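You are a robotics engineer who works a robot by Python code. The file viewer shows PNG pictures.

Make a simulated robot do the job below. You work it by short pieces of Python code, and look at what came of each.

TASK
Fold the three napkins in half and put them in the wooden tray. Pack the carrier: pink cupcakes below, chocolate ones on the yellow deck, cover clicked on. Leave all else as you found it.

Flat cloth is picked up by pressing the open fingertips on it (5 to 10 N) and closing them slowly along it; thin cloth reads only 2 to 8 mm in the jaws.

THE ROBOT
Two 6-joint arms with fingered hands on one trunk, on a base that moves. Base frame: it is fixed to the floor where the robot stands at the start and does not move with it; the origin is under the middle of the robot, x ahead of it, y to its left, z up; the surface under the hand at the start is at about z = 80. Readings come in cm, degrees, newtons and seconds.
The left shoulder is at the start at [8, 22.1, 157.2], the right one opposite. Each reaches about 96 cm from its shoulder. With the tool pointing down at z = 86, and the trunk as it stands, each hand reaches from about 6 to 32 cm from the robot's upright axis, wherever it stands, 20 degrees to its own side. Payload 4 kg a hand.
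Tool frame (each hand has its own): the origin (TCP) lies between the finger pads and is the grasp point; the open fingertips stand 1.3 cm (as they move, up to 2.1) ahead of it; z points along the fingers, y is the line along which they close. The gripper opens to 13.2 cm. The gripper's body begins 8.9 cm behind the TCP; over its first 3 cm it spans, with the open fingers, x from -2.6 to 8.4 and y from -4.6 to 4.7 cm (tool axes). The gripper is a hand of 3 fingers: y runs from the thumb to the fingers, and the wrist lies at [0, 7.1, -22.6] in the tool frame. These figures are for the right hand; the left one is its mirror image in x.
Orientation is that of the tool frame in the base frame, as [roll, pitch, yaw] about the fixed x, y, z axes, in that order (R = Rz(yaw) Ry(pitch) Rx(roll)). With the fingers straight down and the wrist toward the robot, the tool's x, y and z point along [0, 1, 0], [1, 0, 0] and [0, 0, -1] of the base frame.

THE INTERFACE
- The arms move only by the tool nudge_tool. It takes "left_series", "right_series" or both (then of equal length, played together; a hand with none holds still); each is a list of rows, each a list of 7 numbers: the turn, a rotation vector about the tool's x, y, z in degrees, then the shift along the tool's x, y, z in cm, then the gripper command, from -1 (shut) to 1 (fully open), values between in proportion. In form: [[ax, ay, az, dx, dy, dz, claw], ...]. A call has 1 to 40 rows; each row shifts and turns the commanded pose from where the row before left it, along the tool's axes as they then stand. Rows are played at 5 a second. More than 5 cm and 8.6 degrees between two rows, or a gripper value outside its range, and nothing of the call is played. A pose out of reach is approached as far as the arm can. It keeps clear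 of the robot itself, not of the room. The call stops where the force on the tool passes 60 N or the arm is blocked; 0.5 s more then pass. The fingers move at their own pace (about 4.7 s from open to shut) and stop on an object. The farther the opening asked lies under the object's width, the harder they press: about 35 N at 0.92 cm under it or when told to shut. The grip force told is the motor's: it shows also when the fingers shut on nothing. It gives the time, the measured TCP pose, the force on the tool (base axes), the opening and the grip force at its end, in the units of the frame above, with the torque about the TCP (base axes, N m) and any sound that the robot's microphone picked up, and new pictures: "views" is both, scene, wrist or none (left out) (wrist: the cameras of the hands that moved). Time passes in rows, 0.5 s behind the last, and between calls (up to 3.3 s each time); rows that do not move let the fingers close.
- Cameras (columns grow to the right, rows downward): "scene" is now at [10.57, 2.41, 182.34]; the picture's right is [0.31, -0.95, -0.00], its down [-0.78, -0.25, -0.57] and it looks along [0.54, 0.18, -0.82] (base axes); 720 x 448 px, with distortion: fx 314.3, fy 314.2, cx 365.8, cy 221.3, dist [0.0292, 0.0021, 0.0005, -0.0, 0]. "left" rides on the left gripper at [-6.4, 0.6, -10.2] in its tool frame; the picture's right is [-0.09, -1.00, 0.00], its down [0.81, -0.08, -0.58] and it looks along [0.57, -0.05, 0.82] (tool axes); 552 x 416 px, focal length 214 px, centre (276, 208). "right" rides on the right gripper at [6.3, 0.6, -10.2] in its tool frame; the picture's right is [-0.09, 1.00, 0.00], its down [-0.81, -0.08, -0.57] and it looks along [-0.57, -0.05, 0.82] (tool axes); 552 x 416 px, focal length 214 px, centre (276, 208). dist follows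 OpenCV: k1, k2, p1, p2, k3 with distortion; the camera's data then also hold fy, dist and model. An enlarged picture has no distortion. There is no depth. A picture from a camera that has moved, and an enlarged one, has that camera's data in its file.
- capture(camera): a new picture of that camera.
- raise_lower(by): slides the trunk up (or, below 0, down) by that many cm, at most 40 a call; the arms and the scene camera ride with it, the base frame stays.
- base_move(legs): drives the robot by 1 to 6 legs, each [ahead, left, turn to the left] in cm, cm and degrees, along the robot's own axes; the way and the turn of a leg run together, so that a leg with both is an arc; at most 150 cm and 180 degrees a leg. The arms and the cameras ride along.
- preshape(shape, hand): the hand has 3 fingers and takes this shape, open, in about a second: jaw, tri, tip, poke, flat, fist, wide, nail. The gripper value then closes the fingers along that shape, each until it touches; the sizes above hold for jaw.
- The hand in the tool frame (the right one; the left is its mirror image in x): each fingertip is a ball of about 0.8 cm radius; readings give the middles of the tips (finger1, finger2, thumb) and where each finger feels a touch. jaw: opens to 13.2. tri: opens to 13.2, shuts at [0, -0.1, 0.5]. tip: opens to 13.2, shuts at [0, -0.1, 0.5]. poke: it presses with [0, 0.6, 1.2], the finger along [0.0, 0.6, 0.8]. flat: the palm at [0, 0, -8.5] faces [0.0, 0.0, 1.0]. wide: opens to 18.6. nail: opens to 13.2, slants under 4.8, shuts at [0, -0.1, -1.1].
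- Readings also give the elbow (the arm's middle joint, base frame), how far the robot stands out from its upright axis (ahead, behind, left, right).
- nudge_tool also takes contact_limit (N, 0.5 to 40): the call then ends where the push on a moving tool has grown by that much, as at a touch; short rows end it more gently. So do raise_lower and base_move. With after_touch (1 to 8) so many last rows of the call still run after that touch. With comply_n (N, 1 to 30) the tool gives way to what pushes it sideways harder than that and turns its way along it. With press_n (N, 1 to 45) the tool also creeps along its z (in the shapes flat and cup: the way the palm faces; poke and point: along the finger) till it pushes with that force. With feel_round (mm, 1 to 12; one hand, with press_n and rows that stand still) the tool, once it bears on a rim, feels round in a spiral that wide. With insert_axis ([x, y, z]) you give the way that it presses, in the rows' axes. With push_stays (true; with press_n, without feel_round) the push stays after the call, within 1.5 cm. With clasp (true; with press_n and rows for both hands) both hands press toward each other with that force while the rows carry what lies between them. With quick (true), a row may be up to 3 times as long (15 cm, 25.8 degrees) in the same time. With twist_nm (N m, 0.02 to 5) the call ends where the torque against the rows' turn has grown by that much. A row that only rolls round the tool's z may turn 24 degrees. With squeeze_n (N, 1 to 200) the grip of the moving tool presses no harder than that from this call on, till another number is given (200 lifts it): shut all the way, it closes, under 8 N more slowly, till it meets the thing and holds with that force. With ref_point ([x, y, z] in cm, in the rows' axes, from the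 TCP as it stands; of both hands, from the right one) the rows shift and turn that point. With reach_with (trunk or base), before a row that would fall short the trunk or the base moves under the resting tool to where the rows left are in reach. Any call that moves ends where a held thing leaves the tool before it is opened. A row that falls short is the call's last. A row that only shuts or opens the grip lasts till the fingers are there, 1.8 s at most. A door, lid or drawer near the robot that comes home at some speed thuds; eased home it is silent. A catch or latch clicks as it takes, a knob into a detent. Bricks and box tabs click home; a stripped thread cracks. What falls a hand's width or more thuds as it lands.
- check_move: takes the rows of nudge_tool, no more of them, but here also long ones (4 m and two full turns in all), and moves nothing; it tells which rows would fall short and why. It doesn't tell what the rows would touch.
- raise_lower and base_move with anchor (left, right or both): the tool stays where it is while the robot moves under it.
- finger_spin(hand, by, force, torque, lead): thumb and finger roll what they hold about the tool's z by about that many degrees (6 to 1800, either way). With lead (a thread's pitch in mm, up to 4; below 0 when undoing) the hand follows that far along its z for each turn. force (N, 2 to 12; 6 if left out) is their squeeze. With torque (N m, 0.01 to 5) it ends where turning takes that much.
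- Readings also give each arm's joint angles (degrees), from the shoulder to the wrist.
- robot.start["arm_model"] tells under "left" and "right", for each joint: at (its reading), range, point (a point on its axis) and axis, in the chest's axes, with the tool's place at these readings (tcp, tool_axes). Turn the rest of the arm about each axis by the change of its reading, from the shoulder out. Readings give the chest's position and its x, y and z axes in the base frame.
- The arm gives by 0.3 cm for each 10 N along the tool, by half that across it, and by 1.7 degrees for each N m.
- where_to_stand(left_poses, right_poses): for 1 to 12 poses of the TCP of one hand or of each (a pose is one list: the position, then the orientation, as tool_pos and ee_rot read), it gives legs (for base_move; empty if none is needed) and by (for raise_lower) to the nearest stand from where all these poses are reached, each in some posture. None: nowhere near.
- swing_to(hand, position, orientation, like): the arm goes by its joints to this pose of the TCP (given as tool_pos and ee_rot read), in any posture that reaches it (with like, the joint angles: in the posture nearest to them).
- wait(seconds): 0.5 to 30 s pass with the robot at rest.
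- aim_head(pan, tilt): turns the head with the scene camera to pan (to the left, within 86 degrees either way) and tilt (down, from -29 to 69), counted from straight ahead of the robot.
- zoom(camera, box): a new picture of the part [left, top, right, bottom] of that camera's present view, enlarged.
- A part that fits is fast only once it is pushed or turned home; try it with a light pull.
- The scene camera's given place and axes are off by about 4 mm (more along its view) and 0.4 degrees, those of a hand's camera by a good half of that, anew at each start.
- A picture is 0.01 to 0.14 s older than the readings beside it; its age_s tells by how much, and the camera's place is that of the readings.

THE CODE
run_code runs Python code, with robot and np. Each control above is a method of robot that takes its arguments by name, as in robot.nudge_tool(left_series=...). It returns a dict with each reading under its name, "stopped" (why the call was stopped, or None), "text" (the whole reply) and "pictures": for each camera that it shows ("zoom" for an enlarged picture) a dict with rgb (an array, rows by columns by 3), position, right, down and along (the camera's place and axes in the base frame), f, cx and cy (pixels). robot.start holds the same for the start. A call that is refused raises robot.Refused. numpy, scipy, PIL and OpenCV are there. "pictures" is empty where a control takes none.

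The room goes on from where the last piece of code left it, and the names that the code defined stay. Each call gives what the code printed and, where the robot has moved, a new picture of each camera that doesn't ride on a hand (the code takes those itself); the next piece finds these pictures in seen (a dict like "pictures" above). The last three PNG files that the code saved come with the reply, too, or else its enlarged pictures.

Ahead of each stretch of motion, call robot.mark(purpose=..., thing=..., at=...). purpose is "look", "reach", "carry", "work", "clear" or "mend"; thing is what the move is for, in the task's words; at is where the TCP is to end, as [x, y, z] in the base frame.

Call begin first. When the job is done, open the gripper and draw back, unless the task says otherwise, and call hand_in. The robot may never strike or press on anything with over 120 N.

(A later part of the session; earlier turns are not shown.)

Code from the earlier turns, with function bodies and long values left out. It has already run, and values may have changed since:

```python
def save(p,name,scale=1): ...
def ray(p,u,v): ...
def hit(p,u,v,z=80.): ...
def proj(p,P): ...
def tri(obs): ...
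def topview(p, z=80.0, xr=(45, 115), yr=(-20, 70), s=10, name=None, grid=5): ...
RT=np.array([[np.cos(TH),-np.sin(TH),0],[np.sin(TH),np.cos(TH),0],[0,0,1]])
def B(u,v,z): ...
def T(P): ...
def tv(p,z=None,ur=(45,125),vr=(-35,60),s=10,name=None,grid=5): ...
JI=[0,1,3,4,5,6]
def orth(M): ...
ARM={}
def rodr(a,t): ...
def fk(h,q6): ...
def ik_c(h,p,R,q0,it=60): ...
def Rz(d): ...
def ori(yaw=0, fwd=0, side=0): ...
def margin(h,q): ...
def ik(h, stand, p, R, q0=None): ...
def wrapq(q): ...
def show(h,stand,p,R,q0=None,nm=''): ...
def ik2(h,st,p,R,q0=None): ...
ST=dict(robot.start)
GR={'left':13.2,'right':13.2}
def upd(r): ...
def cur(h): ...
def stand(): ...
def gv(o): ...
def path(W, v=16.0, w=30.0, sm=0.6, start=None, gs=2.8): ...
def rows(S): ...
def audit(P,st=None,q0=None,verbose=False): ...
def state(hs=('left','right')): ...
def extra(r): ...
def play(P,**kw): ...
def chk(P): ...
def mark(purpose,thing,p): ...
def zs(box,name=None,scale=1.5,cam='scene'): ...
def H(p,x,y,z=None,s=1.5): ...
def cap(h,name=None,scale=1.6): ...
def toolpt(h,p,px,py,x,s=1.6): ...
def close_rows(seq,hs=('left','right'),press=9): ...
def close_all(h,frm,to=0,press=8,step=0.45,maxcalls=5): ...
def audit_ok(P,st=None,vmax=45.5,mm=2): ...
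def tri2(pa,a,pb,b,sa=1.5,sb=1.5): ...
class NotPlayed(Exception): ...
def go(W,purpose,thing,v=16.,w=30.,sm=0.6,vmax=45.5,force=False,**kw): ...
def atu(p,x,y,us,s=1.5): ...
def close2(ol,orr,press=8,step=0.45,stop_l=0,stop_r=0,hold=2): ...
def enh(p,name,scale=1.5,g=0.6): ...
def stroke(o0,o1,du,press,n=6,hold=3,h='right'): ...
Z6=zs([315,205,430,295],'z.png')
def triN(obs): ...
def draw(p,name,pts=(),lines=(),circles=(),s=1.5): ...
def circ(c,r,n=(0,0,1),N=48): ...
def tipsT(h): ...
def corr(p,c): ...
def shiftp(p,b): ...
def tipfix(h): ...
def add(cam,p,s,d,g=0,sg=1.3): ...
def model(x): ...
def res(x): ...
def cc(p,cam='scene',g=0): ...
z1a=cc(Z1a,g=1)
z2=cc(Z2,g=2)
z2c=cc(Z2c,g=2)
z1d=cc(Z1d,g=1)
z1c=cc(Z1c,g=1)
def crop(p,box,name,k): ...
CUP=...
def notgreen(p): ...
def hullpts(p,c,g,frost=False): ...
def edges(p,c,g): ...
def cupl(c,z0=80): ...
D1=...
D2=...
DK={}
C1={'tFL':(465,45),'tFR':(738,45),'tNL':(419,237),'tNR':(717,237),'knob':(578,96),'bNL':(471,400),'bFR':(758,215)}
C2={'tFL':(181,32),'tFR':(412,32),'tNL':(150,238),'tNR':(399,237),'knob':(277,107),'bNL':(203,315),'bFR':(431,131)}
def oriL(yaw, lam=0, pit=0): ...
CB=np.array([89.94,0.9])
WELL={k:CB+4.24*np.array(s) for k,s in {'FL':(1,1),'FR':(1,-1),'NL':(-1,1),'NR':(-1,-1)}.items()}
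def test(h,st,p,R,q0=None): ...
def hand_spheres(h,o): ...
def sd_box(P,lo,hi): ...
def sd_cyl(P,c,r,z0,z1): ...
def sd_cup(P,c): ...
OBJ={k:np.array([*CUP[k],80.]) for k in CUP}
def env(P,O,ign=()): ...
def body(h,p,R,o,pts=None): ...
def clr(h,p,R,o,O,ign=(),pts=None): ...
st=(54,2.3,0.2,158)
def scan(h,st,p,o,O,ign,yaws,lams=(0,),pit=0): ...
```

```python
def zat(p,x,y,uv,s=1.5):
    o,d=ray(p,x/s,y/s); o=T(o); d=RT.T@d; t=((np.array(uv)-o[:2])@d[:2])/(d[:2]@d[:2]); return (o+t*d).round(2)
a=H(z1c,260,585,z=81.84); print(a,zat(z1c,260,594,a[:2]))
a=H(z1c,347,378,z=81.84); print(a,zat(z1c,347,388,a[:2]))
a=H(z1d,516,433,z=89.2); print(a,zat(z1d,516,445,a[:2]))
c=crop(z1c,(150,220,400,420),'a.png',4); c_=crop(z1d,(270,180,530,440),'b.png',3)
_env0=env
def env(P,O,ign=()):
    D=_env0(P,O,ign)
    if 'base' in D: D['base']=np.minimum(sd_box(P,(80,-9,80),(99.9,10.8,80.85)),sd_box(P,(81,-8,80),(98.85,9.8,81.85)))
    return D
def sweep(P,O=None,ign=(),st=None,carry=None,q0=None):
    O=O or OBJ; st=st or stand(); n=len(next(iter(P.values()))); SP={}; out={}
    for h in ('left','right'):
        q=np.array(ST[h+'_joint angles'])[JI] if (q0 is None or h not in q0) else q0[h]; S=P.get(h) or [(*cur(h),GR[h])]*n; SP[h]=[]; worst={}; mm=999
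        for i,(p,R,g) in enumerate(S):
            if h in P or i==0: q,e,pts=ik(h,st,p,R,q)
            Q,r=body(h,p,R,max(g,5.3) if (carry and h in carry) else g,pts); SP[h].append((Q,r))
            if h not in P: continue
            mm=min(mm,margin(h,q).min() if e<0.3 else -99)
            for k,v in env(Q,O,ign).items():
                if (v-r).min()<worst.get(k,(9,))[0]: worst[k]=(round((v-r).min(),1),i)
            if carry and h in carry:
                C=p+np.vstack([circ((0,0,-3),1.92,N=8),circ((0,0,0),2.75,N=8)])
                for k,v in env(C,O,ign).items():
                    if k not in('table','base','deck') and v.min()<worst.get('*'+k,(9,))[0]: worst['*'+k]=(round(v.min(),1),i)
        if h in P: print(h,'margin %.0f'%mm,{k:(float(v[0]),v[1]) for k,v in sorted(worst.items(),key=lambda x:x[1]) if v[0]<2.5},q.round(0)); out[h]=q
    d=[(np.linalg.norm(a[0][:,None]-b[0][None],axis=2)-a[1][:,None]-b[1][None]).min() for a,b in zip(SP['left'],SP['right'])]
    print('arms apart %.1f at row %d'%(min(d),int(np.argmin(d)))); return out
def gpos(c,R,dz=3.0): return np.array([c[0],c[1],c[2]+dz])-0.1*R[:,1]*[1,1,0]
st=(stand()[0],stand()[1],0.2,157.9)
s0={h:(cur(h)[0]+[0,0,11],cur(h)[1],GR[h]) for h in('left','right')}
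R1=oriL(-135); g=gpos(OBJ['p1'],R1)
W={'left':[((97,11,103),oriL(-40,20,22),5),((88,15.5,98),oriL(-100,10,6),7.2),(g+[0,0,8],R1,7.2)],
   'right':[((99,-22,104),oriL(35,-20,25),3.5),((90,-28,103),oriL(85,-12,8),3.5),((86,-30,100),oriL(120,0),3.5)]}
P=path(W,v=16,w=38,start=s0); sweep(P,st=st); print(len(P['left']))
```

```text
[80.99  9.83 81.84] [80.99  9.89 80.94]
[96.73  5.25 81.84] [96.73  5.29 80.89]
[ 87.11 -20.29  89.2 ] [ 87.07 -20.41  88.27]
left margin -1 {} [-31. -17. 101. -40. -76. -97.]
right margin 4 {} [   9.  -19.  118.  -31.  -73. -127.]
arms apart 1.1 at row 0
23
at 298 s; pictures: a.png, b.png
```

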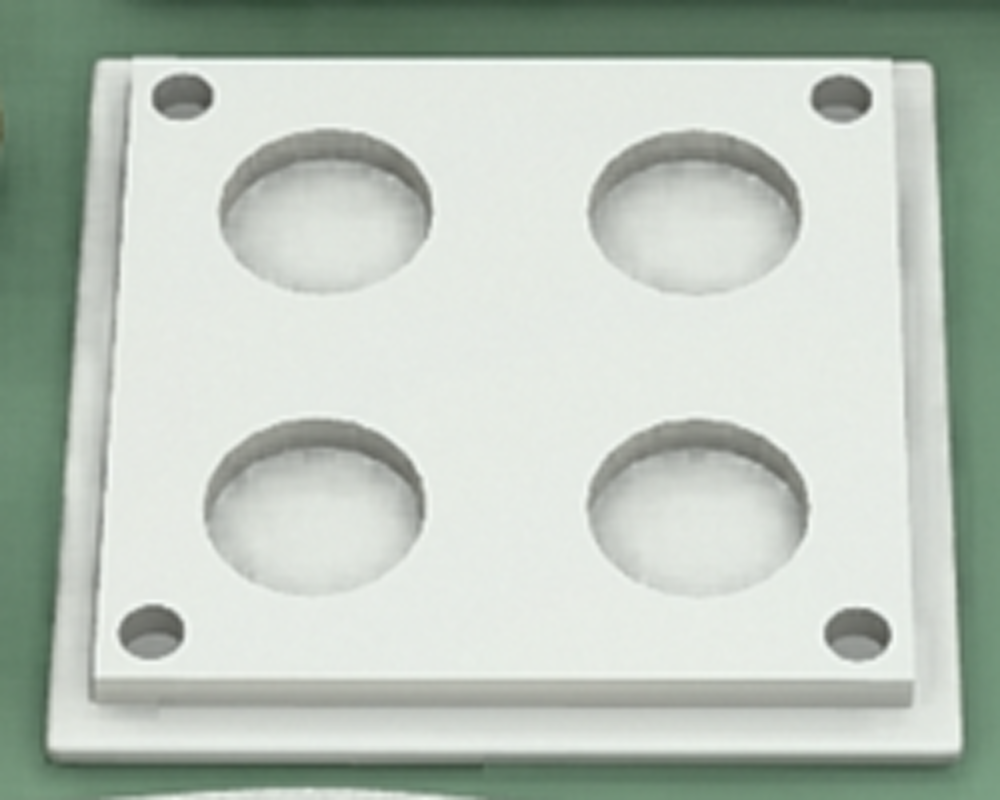

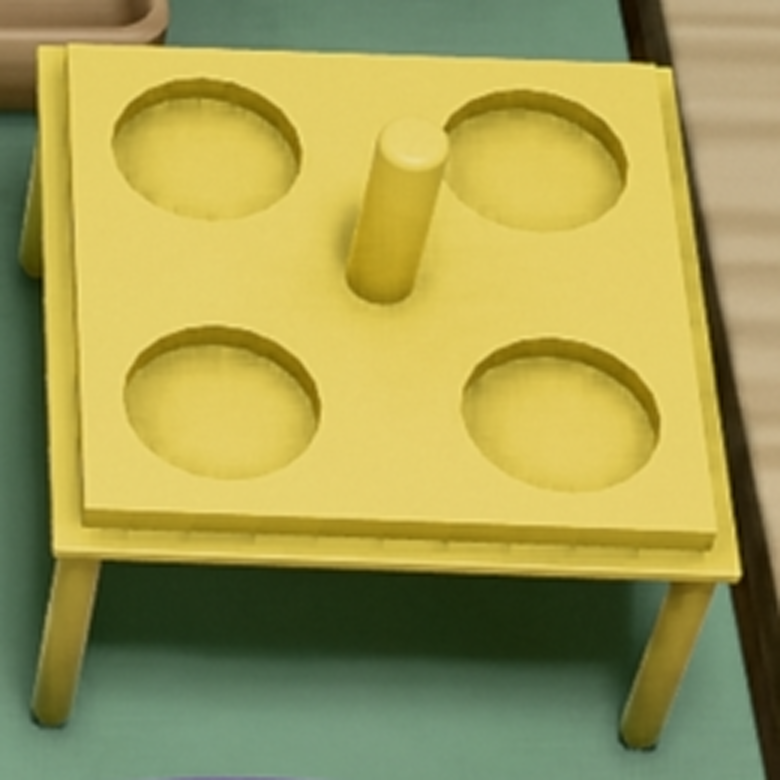

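```python
def go2(W,purpose,thing,v=16.,w=38.,sm=0.6,ign=(),carry=None,dry=False,**kw):
    P=path(W,v=v,w=w,sm=sm); sweep(P,ign=ign,carry=carry)
    if dry: return P
    if not audit_ok(P): raise NotPlayed()
    mark(purpose,thing,next(iter(P.values()))[-1][0]); return play(P,**kw)
W={'left':[((97,11,102),ori(-45,34),5),((88,15.5,97),ori(-100,16),7.2),(g+[0,0,7.5],R1,7.2)],
   'right':[((99,-22,103),ori(40,34),3.5),((90,-28,102),ori(88,17),3.5),((86,-30,100),ori(120,4),3.5)]}
P=path(W,v=16,w=38,start=s0); sweep(P,st=st)
mark('reach','pink cupcake',g)
r=upd(robot.raise_lower(by=11)); state()
try:
    r=go2(W,'reach','pink cupcake')
    pl=cc(cap('left'),'left'); draw(pl,'l.png',lines=sum([cupl(OBJ[k],OBJ[k][2]) for k in ['p1','c1','c3','p3']],[])+[circ((*WELL[k],81.84),2.5) for k in WELL],s=2)
    ps=cc(zs([250,215,420,320])); draw(ps,'z.png',pts=tipsT('left'))
except NotPlayed: print('not played')
```

```text
left margin 3 {} [-31. -17. 100. -40. -76. -96.]
right margin 6 {} [  10.  -22.  119.  -32.  -69. -124.]
arms apart 1.1 at row 0
left T [106.89   4.56 103.9 ] z [ 0.6 -0.  -0.8] y [0.8 0.  0.6] open 3.4 gf 0.1 F [ 0.4 -0.9 -0.2] q [ -26.   12.   91.    2. -106.   26.]
right T [106.97 -14.39 103.92] z [ 0.6 -0.  -0.8] y [ 0.8 -0.   0.6] open 3.35 gf 0.1 F [ 0.4 -0.8 -0.1] q [  -7.    6.   99.    0. -108.    8.]
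stand [ 49.64   2.31   0.2  157.88] t 299.7 stopped None
left margin 3 {} [-31. -17. 100. -40. -76. -96.]
right margin 6 {} [  10.  -22.  119.  -32.  -69. -124.]
arms apart 1.2 at row 0
  > left joints allow a turn about the tool's z of: [50.0, -70.0]
  > right joints allow a turn about the tool's z of: [70.0, -30.0]
left miss [ 0.04 -0.03  0.08] deg 0.3
right miss [0.03 0.07 0.08] deg 0.3
left T [84.56 15.91 90.58] z [ 0.    0.01 -1.  ] y [-0.71 -0.71 -0.  ] open 7.15 gf 0.0 F [ 0.1 -0.  -0.2] q [-32. -17. 100. -40. -76. -96.]
right T [ 86.03 -29.93 100.08] z [ 0.07 -0.   -1.  ] y [-0.5   0.87 -0.04] open 3.35 gf 0.0 F [-0.3 -0.   0.5] q [  10.  -22.  120.  -32.  -68. -124.]
stand [ 49.45   2.33   0.2  157.87] t 304.4 stopped None
at 304 s; pictures: scene, l.png, z.png
```

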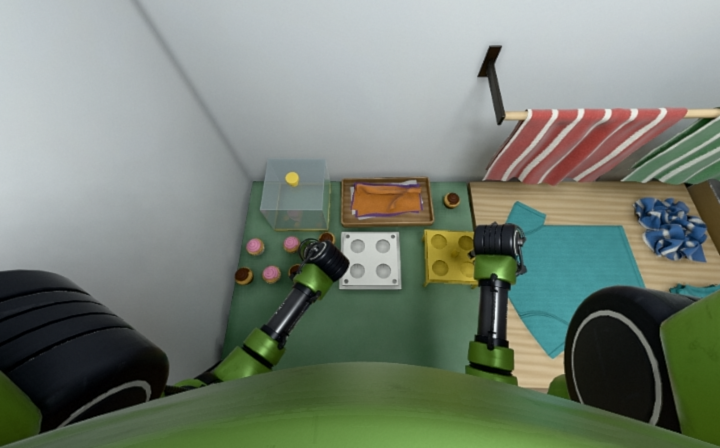

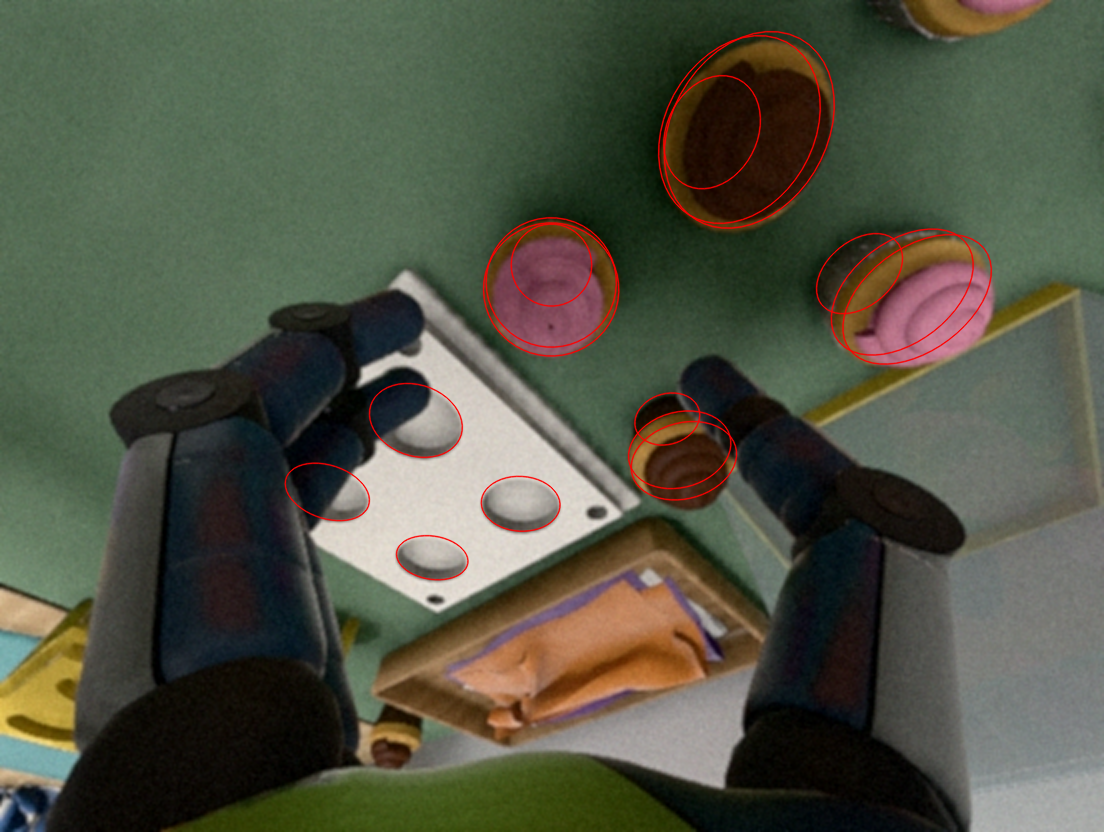

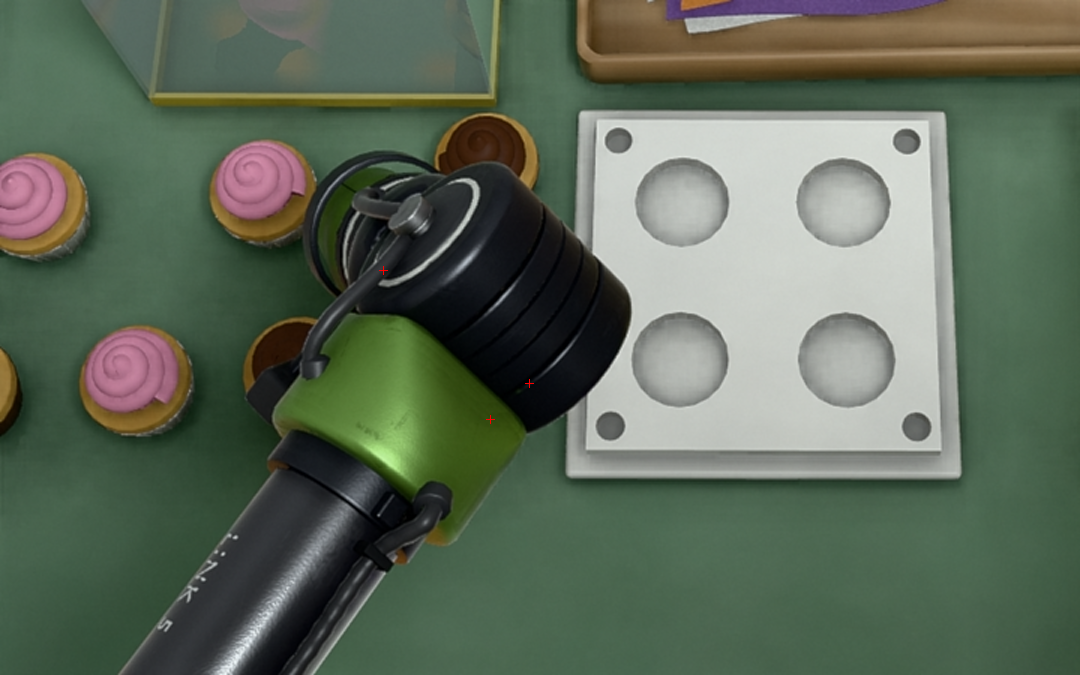

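```python
ZT7=zs([330,165,450,240],'t.png')
def shut(h,n=3,sq=3,to=0):
    r=upd(robot.nudge_tool(**{h+'_series':[[0,0,0,0,0,0,gv(to)]]*n},squeeze_n=sq)); extra(r); GR[h]=to; state([h]); print(ST[h+'_fingertips']); return r
r=go2({'left':[(g+[0,0,2],R1,7.2),(g,R1,7.2,5)]},'reach','pink cupcake',v=10,ign=('p1',))
r=shut('left',n=2)
pl=cc(cap('left'),'left'); draw(pl,'l.png',lines=cupl(OBJ['p1']),s=2);
```

```text
left margin 39 {'base': (1.2, 8), 'table': (1.7, 8), 'c1': (2.1, 8)} [-31. -13.  83. -43. -66. -88.]
arms apart 22.6 at row 0
  > left joints allow a turn about the tool's z of: [60.0, -290.0]
left miss [ 0.04 -0.03  0.02] deg 0.2
left T [84.56 15.91 83.02] z [-0. -0. -1.] y [-0.71 -0.71  0.  ] open 7.15 gf 0.0 F [ 0.4 -0.5 -0.1] q [-31. -14.  84. -43. -66. -88.]
stand [ 49.45   2.33   0.2  157.87] t 306.5 stopped None
  > left_mean force: [0.62, -0.52, -0.01]
  > left_touch: [[-0.74, 2.51, 0.31], [1.0, 2.65, 0.38], [-0.02, -2.6, 0.19]]
  > right_mean force: [0.05, -0.12, 0.18]
  > left joints allow a turn about the tool's z of: [60.0, -290.0]
left T [84.53 15.9  82.96] z [-0. -0. -1.] y [-0.71 -0.71  0.  ] open 4.78 gf 3.2 F [ 0.4 -0.7  0.1] q [-31. -14.  84. -43. -66. -87.]
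stand [ 49.45   2.33   0.2  157.86] t 308.0 stopped None
[[-1.16, 3.06, 0.55], [1.24, 3.16, 0.49], [0.09, -3.31, 0.37]]
at 308 s; pictures: scene, t.png, l.png
```

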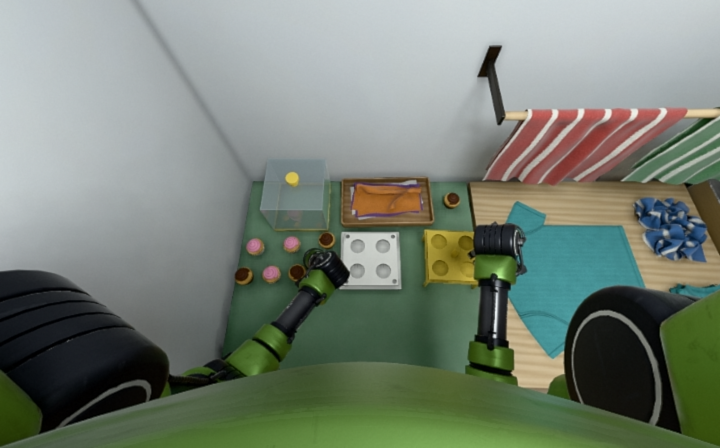

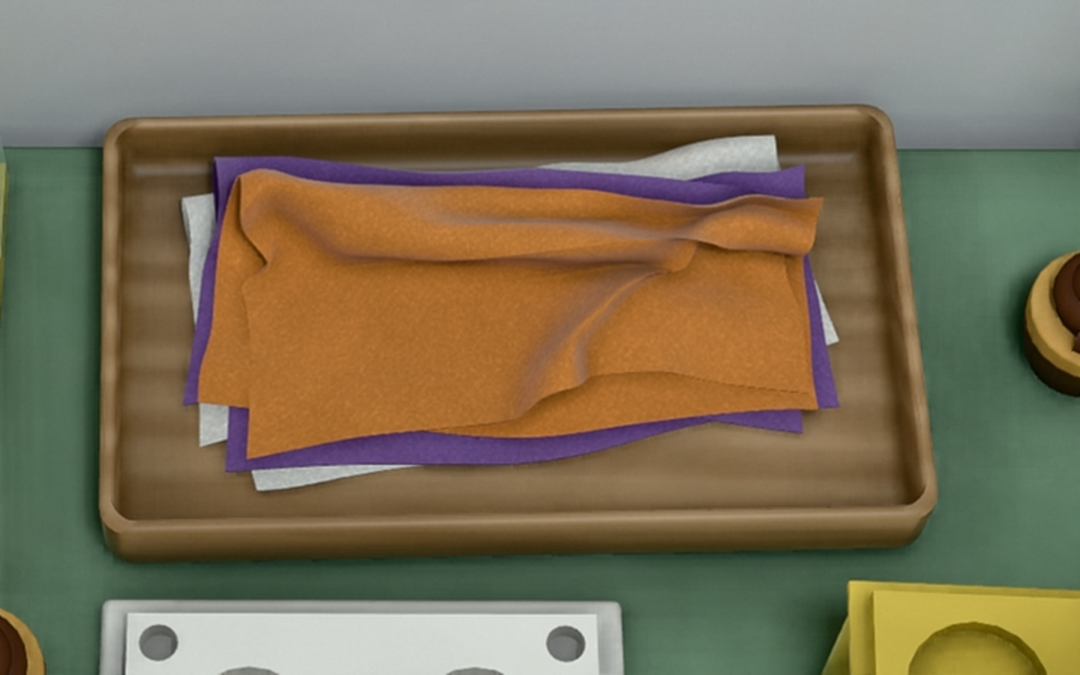

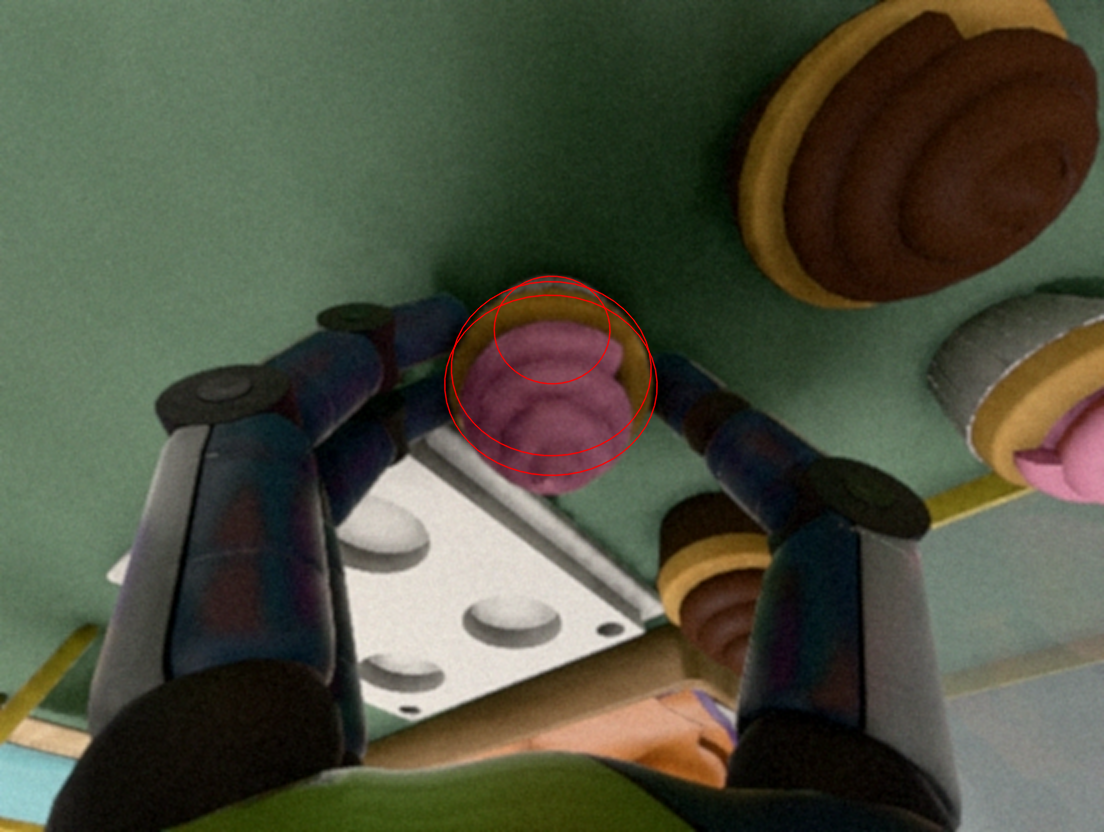

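```python
def held_lines(h,off):
    p,R=cur(h); c=p+R@off; return cupl(c,c[2]),c
p,R=cur('left'); OFF=R.T@(OBJ['p1']-p); print(OFF)
t=gpos((*WELL['NR'],80.84),R1)
r=go2({'left':[(g+[0,0,5.0],R1,0,8),(t+[0,1.0,4.5],R1,0),(t+[0,0,2.0],R1,0,6)]},'carry','pink cupcake',v=14,ign=('p1',),carry=('left',))
pl=cc(cap('left'),'left'); L,c=held_lines('left',OFF); print(c,WELL['NR']); draw(pl,'l.png',lines=L+[circ((*WELL[k],81.84),2.5) for k in WELL],s=2);
```

```text
[-0.04  0.07  2.96]
left margin 29 {'base': (1.6, 0), 'table': (1.7, 0), 'c1': (2.2, 0)} [-54.   7.  67. -40. -84. -73.]
arms apart 7.4 at row 12
  > left_touch: [[-0.76, 2.52, 0.32], [1.02, 2.46, 0.4], [-0.08, -2.52, 0.19]]
  > left joints allow a turn about the tool's z of: [80.0, -260.0]
left miss [ 0.05 -0.04  0.03] deg 0.1
left T [85.82 -3.31 85.87] z [ 0. -0. -1.] y [-0.71 -0.71 -0.  ] open 4.7 gf 3.5 F [ 0.7 -0.3 -0.8] q [-54.   7.  68. -40. -84. -73.]
stand [ 49.5    2.24   0.2  157.87] t 311.4 stopped None
[85.74 -3.33 82.91] [85.7  -3.34]
at 311 s; pictures: scene, l.png
```

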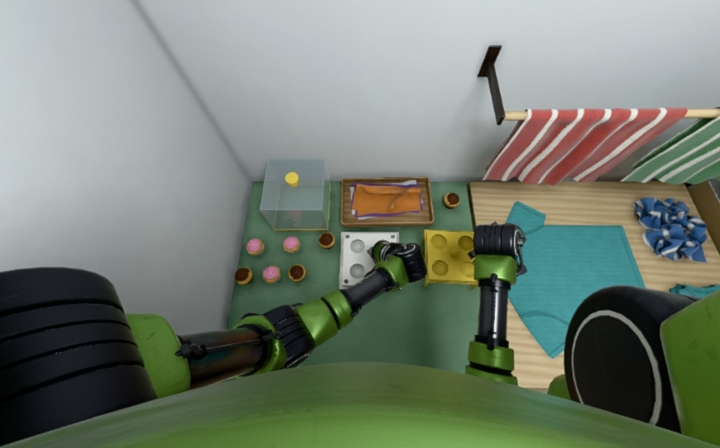

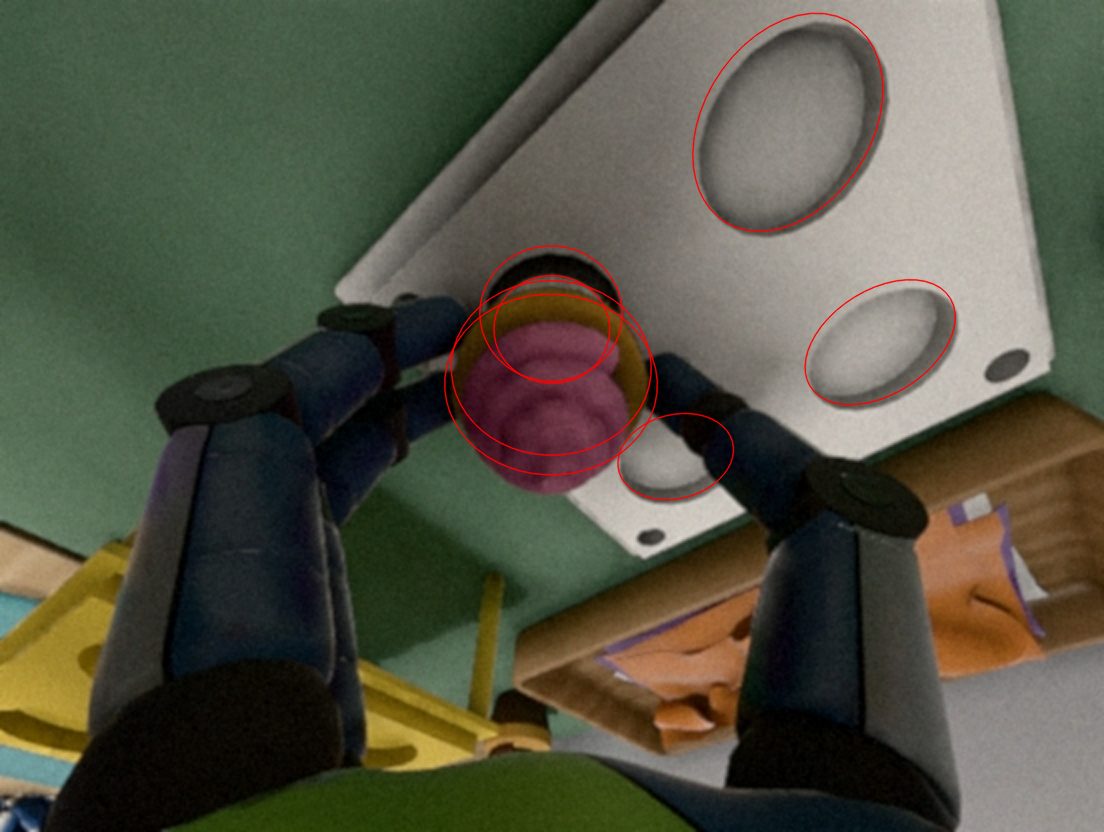

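```python
ADJ=np.array([0.06,-0.06,0])
def setdown(h,t,R,k,thing,z0):
    r=go2({h:[(t+[0,0,0.03],R,0,2.5)]},'carry',thing,ign=(k,),carry=(h,),sm=0.2,contact_limit=3.5)
    print(ST[h+'_force'],r['stopped']); OBJ[k]=np.r_[(t+0.1*R[:,1])[:2],z0]; return r
def openh(h,o,thing,n=1):
    mark('clear',thing,cur(h)[0]+[0,0,7])
    r=upd(robot.nudge_tool(**{h+'_series':[[0,0,0,0,0,0,gv(o)]]*n})); extra(r); GR[h]=o; state([h]); return r
r=setdown('left',t+ADJ,R1,'p1','pink cupcake',80.84)
if abs(cur('left')[0][2]-t[2])<0.25:
    r=openh('left',7.0,'pink cupcake')
    pl=cc(cap('left'),'left'); draw(pl,'l0.png',lines=cupl(OBJ['p1'],80.84),s=2)
    R2=oriL(-140); g=gpos(OBJ['p2'],R2)
    r=go2({'left':[(t+[0,0,7],R1,7.0,10),(g+[0,-2,8],R2,7.0),(g+[0,0,5.5],R2,7.0,10)]},'reach','pink cupcake',v=18)
    pl=cc(cap('left'),'left'); draw(pl,'l.png',lines=sum([cupl(OBJ[k],OBJ[k][2]) for k in ['p2','c1','c2','p3','p4']],[]),s=2)
    ps=cc(zs([325,220,415,300])); draw(ps,'z.png',lines=cupl(OBJ['p1'],80.84))
```

```text
left margin 31 {'base': (0.7, 6)} [-54.   9.  62. -40. -81. -71.]
arms apart 7.8 at row 0
  > left_touch: [[-0.84, 2.49, 0.27], [0.91, 2.51, 0.43], [-0.13, -2.51, 0.12]]
  > left joints allow a turn about the tool's z of: [80.0, -260.0]
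left miss [ 0.01  0.   -0.05] deg 0.0
left T [85.85 -3.32 83.82] z [ 0.  0. -1.] y [-0.71 -0.71 -0.  ] open 4.7 gf 2.7 F [ 0.3 -0.7 -1. ] q [-54.   8.  62. -40. -81. -70.]
stand [ 49.5    2.24   0.2  157.87] t 313.1 stopped None
[0.5, -0.6, -1.0] None
  > left_mean force: [0.65, -0.58, -0.44]
  > right_mean force: [0.05, -0.11, 0.18]
  > left joints allow a turn about the tool's z of: [80.0, -260.0]
left T [85.86 -3.34 83.83] z [ 0. -0. -1.] y [-0.71 -0.71 -0.  ] open 6.83 gf 0.1 F [ 0.4 -0.7  0.1] q [-54.   8.  62. -40. -81. -70.]
stand [ 49.5    2.24   0.2  157.87] t 314.2 stopped None
left margin 26 {'base': (0.7, 0), 'p1': (0.8, 0)} [   9.  -22.  100.  -27.  -46. -136.]
arms apart 6.1 at row 4
  > left joints allow a turn about the tool's z of: [20.0, -110.0]
left miss [-0.13  0.07  0.1 ] deg 0.2
left T [84.14 32.5  88.6 ] z [ 0.  0. -1.] y [-0.77 -0.64 -0.  ] open 6.88 gf 0.1 F [ 0.4 -1.1  0.3] q [   9.  -23.  101.  -28.  -46. -135.]
stand [ 49.42   2.35   0.2  157.87] t 318.3 stopped None
at 318 s; pictures: scene, l0.png, l.png, z.png
```

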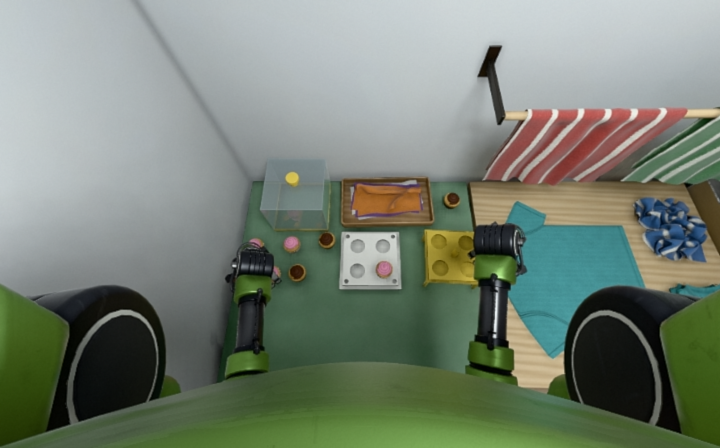

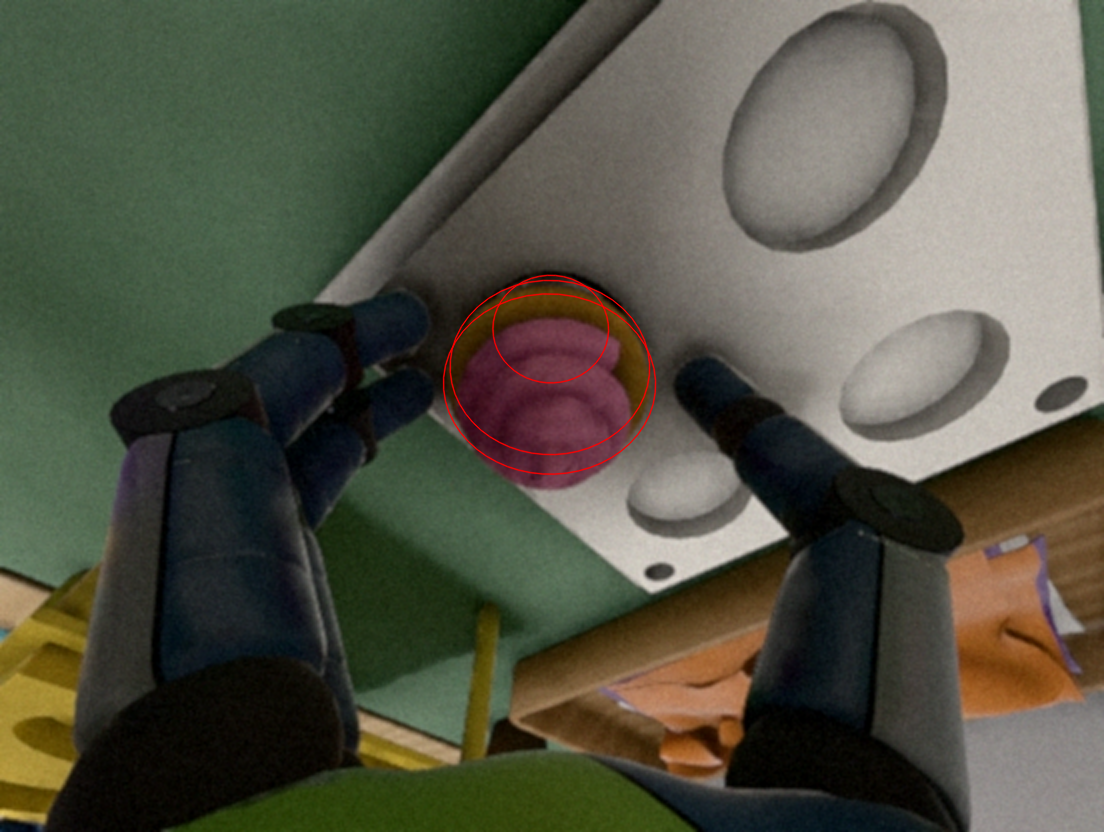

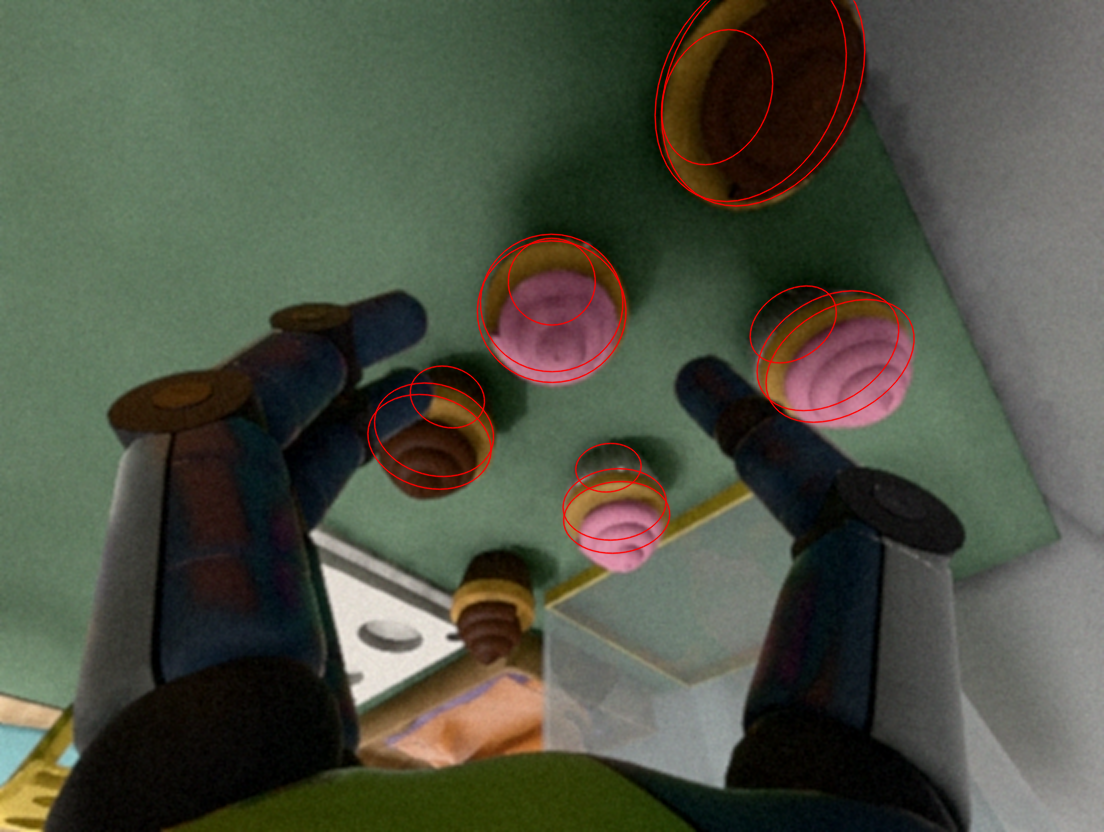

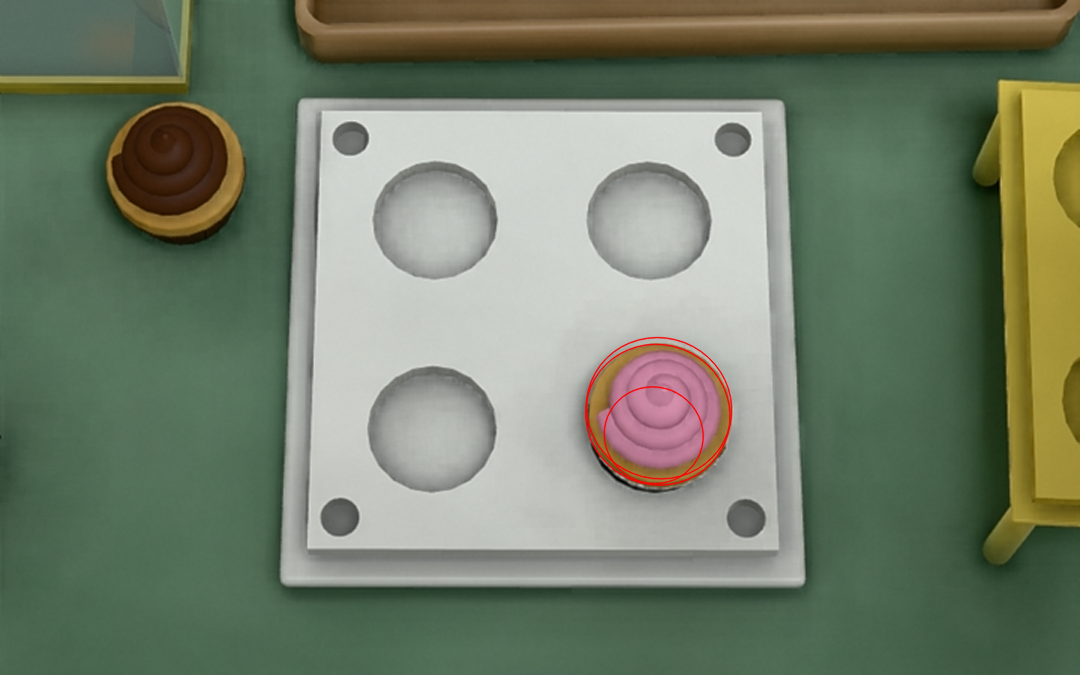

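```python
def pick(h,k,R,thing,o=7.0,dz=3.0):
    g=gpos(OBJ[k],R,dz)
    go2({h:[(g+[0,0,1.5],R,o),(g,R,o,5)]},'reach',thing,v=10,ign=(k,))
    r=shut(h,n=2); ok=4.2<ST[h+'_opening']<5.6 and ST[h+'_gripper_force']>1.5
    if not ok: print('GRIP ODD'); raise NotPlayed()
    return g
def setdown(h,t,R,k,thing,z0):
    r=go2({h:[(t+[0,0,-0.05],R,0,2.5)]},'carry',thing,ign=(k,),carry=(h,),sm=0.2,contact_limit=3.5)
    print(ST[h+'_force'],r['stopped']); OBJ[k]=np.r_[(t+0.1*R[:,1])[:2],z0]
    if abs(cur(h)[0][2]-t[2])>0.3: print('HEIGHT ODD'); raise NotPlayed()
    return r
try:
    g=pick('left','p2',R2,'pink cupcake')
    p,R=cur('left'); OFF=R.T@(OBJ['p2']-p)
    t=gpos((*WELL['FR'],80.84),R1)+ADJ
    r=go2({'left':[(g+[0,0,6],R2,0,10),(g+[1,-2,9.2],R2,0),(t+[0,3,8.2],R1,0),(t+[0,0,6.5],R1,0),(t+[0,0,1.6],R1,0,8)]},'carry','pink cupcake',v=17,ign=('p2',),carry=('left',))
    pl=cc(cap('left'),'left'); L,c=held_lines('left',OFF); print(c,WELL['FR']); draw(pl,'l.png',lines=L+[circ((*WELL[k],81.84),2.5) for k in WELL],s=2)
except NotPlayed: print('not played')
```

```text
left margin 37 {'c1': (1.6, 7), 'table': (1.7, 7), 'p4': (2.2, 7)} [   9.  -19.   88.  -32.  -38. -129.]
arms apart 24.8 at row 0
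  > left joints allow a turn about the tool's z of: [10.0, -330.0]
left miss [ 0.   -0.02  0.02] deg 0.2
left T [84.27 32.4  83.02] z [ 0. -0. -1.] y [-0.77 -0.64  0.  ] open 6.88 gf 0.0 F [-0.  -0.7 -0.2] q [   9.  -20.   89.  -32.  -38. -129.]
stand [ 49.43   2.36   0.2  157.87] t 320.0 stopped None
  > left_mean force: [0.27, -0.7, -0.22]
  > left_touch: [[-0.94, 2.5, 0.4], [0.87, 2.73, 0.38], [-0.03, -2.51, 0.36]]
  > right_mean force: [0.08, -0.12, 0.16]
  > left joints allow a turn about the tool's z of: [10.0, -330.0]
left T [84.27 32.4  83.  ] z [ 0. -0. -1.] y [-0.77 -0.64  0.  ] open 4.78 gf 2.9 F [-0.2 -1.   0. ] q [   9.  -20.   89.  -32.  -38. -129.]
stand [ 49.44   2.37   0.2  157.86] t 321.6 stopped None
[[-1.2, 3.08, 0.47], [1.17, 3.2, 0.53], [0.05, -3.2, 0.38]]
left margin 31 {'c1': (1.5, 0), 'table': (1.7, 0), 'p1': (1.7, 21), 'base': (2.3, 21), '*c1': (2.4, 7)} [-46.  18.  51. -42. -75. -76.]
arms apart 7.7 at row 17
  > left_touch: [[-0.88, 2.45, 0.26], [0.92, 2.47, 0.38], [0.02, -2.39, 0.25]]
  > left joints allow a turn about the tool's z of: [70.0, -60.0]
left miss [-0.05 -0.1  -0.08] deg 0.3
left T [94.26 -3.43 85.36] z [ 0.  0. -1.] y [-0.71 -0.7  -0.  ] open 4.67 gf 3.3 F [-0.4 -1.2 -0.6] q [-46.  17.  53. -42. -75. -76.]
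stand [ 49.54   2.23   0.2  157.87] t 326.2 stopped None
[94.18 -3.46 82.36] [94.18 -3.34]
at 326 s; pictures: scene, l.png
```

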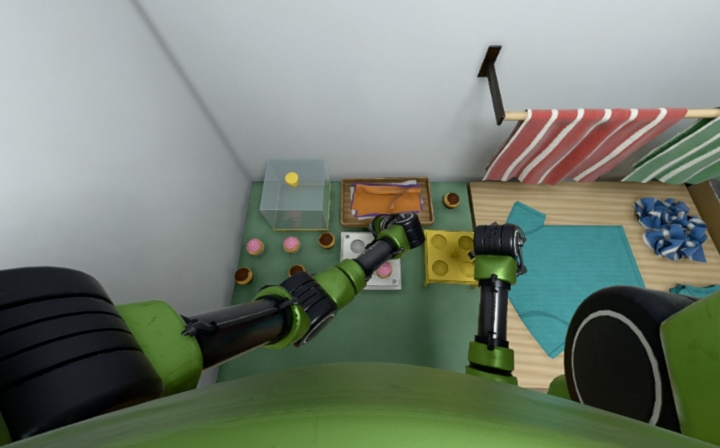

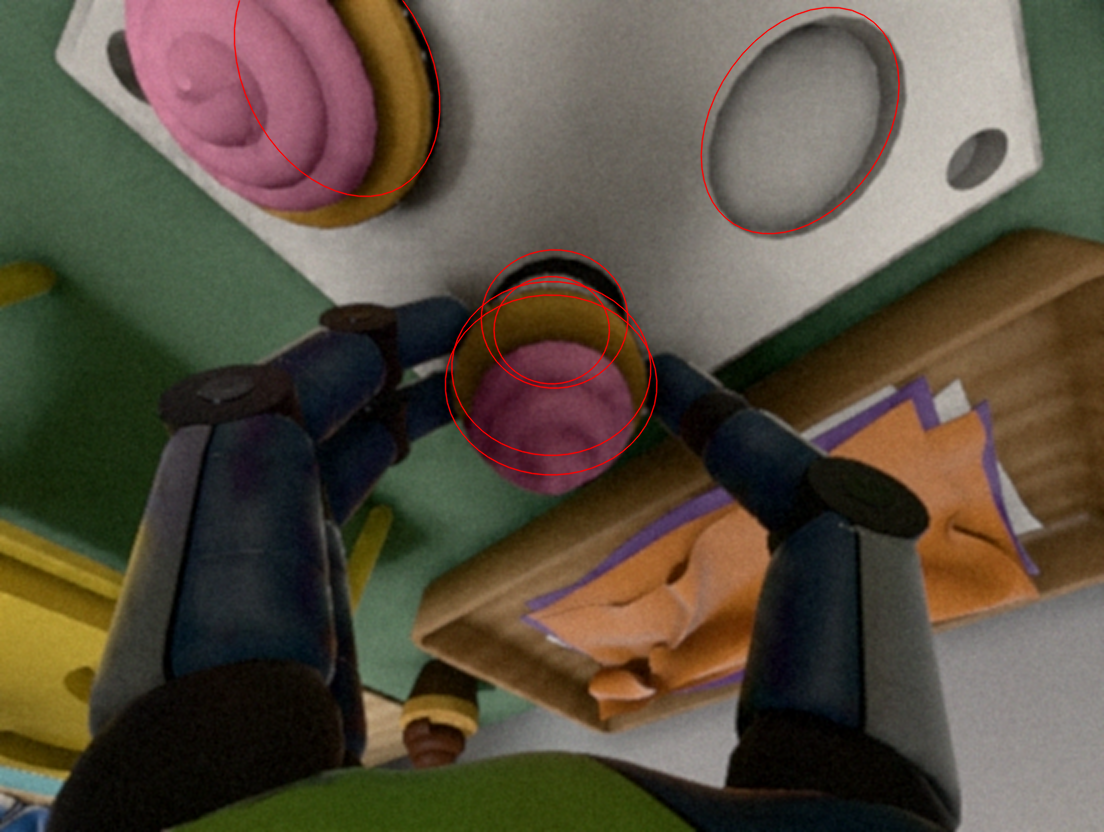

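```python
def look(h,keys,name='l.png',extra_lines=()):
    p=cc(cap(h),h); draw(p,name,lines=sum([cupl(OBJ[k],OBJ[k][2]) for k in keys],[])+list(extra_lines),s=2); return p
try:
    r=setdown('left',t,R1,'p2','pink cupcake',80.84)
    r=openh('left',7.0,'pink cupcake')
    R3=oriL(-118,6); g=gpos(OBJ['p3'],R3)
    r=go2({'left':[(t+[0,0,6.5],R1,7.0,10),(t+[-1,6,7.5],R1,7.0),(g+[-0.5,-2,7.5],R3,7.0),(g+[0,0,5.5],R3,7.0,10)]},'reach','pink cupcake',v=18)
    pl=look('left',['p3','p4','c3','c1'])
    ps=cc(zs([325,220,415,300])); draw(ps,'z.png',lines=cupl(OBJ['p1'],80.84)+cupl(OBJ['p2'],80.84))
except NotPlayed: print('not played')
```

```text
left margin 40 {'base': (0.7, 5), 'p1': (1.2, 5)} [-46.  20.  46. -42. -72. -74.]
arms apart 9.6 at row 0
  > left_touch: [[-0.93, 2.34, 0.28], [0.91, 2.51, 0.41], [-0.07, -2.35, 0.2]]
  > left joints allow a turn about the tool's z of: [70.0, -40.0]
left miss [-0.01 -0.03  0.02] deg 0.4
left T [94.3  -3.36 83.81] z [-0.  0. -1.] y [-0.7  -0.71 -0.  ] open 4.67 gf 2.9 F [-0.5 -0.3 -0.7] q [-46.  19.  47. -42. -73. -73.]
stand [ 49.54   2.23   0.2  157.87] t 327.6 stopped None
[-0.4, -0.4, -0.7] None
  > left_mean force: [-0.29, -0.29, -0.51]
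  > right_mean force: [0.13, -0.14, 0.1]
  > left joints allow a turn about the tool's z of: [70.0, -40.0]
left T [94.29 -3.37 83.8 ] z [-0.  0. -1.] y [-0.7  -0.71 -0.  ] open 6.83 gf 0.0 F [-0.6 -0.4 -0.6] q [-46.  19.  47. -42. -73. -73.]
stand [ 49.53   2.23   0.2  157.87] t 328.7 stopped None
left margin 32 {'base': (0.7, 0), 'p2': (0.9, 2), 'p1': (1.2, 0), 'cover': (1.9, 9), 'p3': (2.2, 13)} [ -4.  -7.  88. -38. -63. -99.]
arms apart 8.0 at row 4
  > left joints allow a turn about the tool's z of: [50.0, -300.0]
left miss [ 0.06  0.1  -0.16] deg 0.3
left T [94.41 27.19 88.34] z [ 0.09 -0.05 -0.99] y [-0.47 -0.88  0.  ] open 6.85 gf 0.1 F [ 0.3 -0.5 -0.2] q [ -4.  -8.  89. -38. -63. -99.]
stand [ 49.49   2.35   0.2  157.87] t 332.4 stopped None
at 332 s; pictures: scene, l.png, z.png
```

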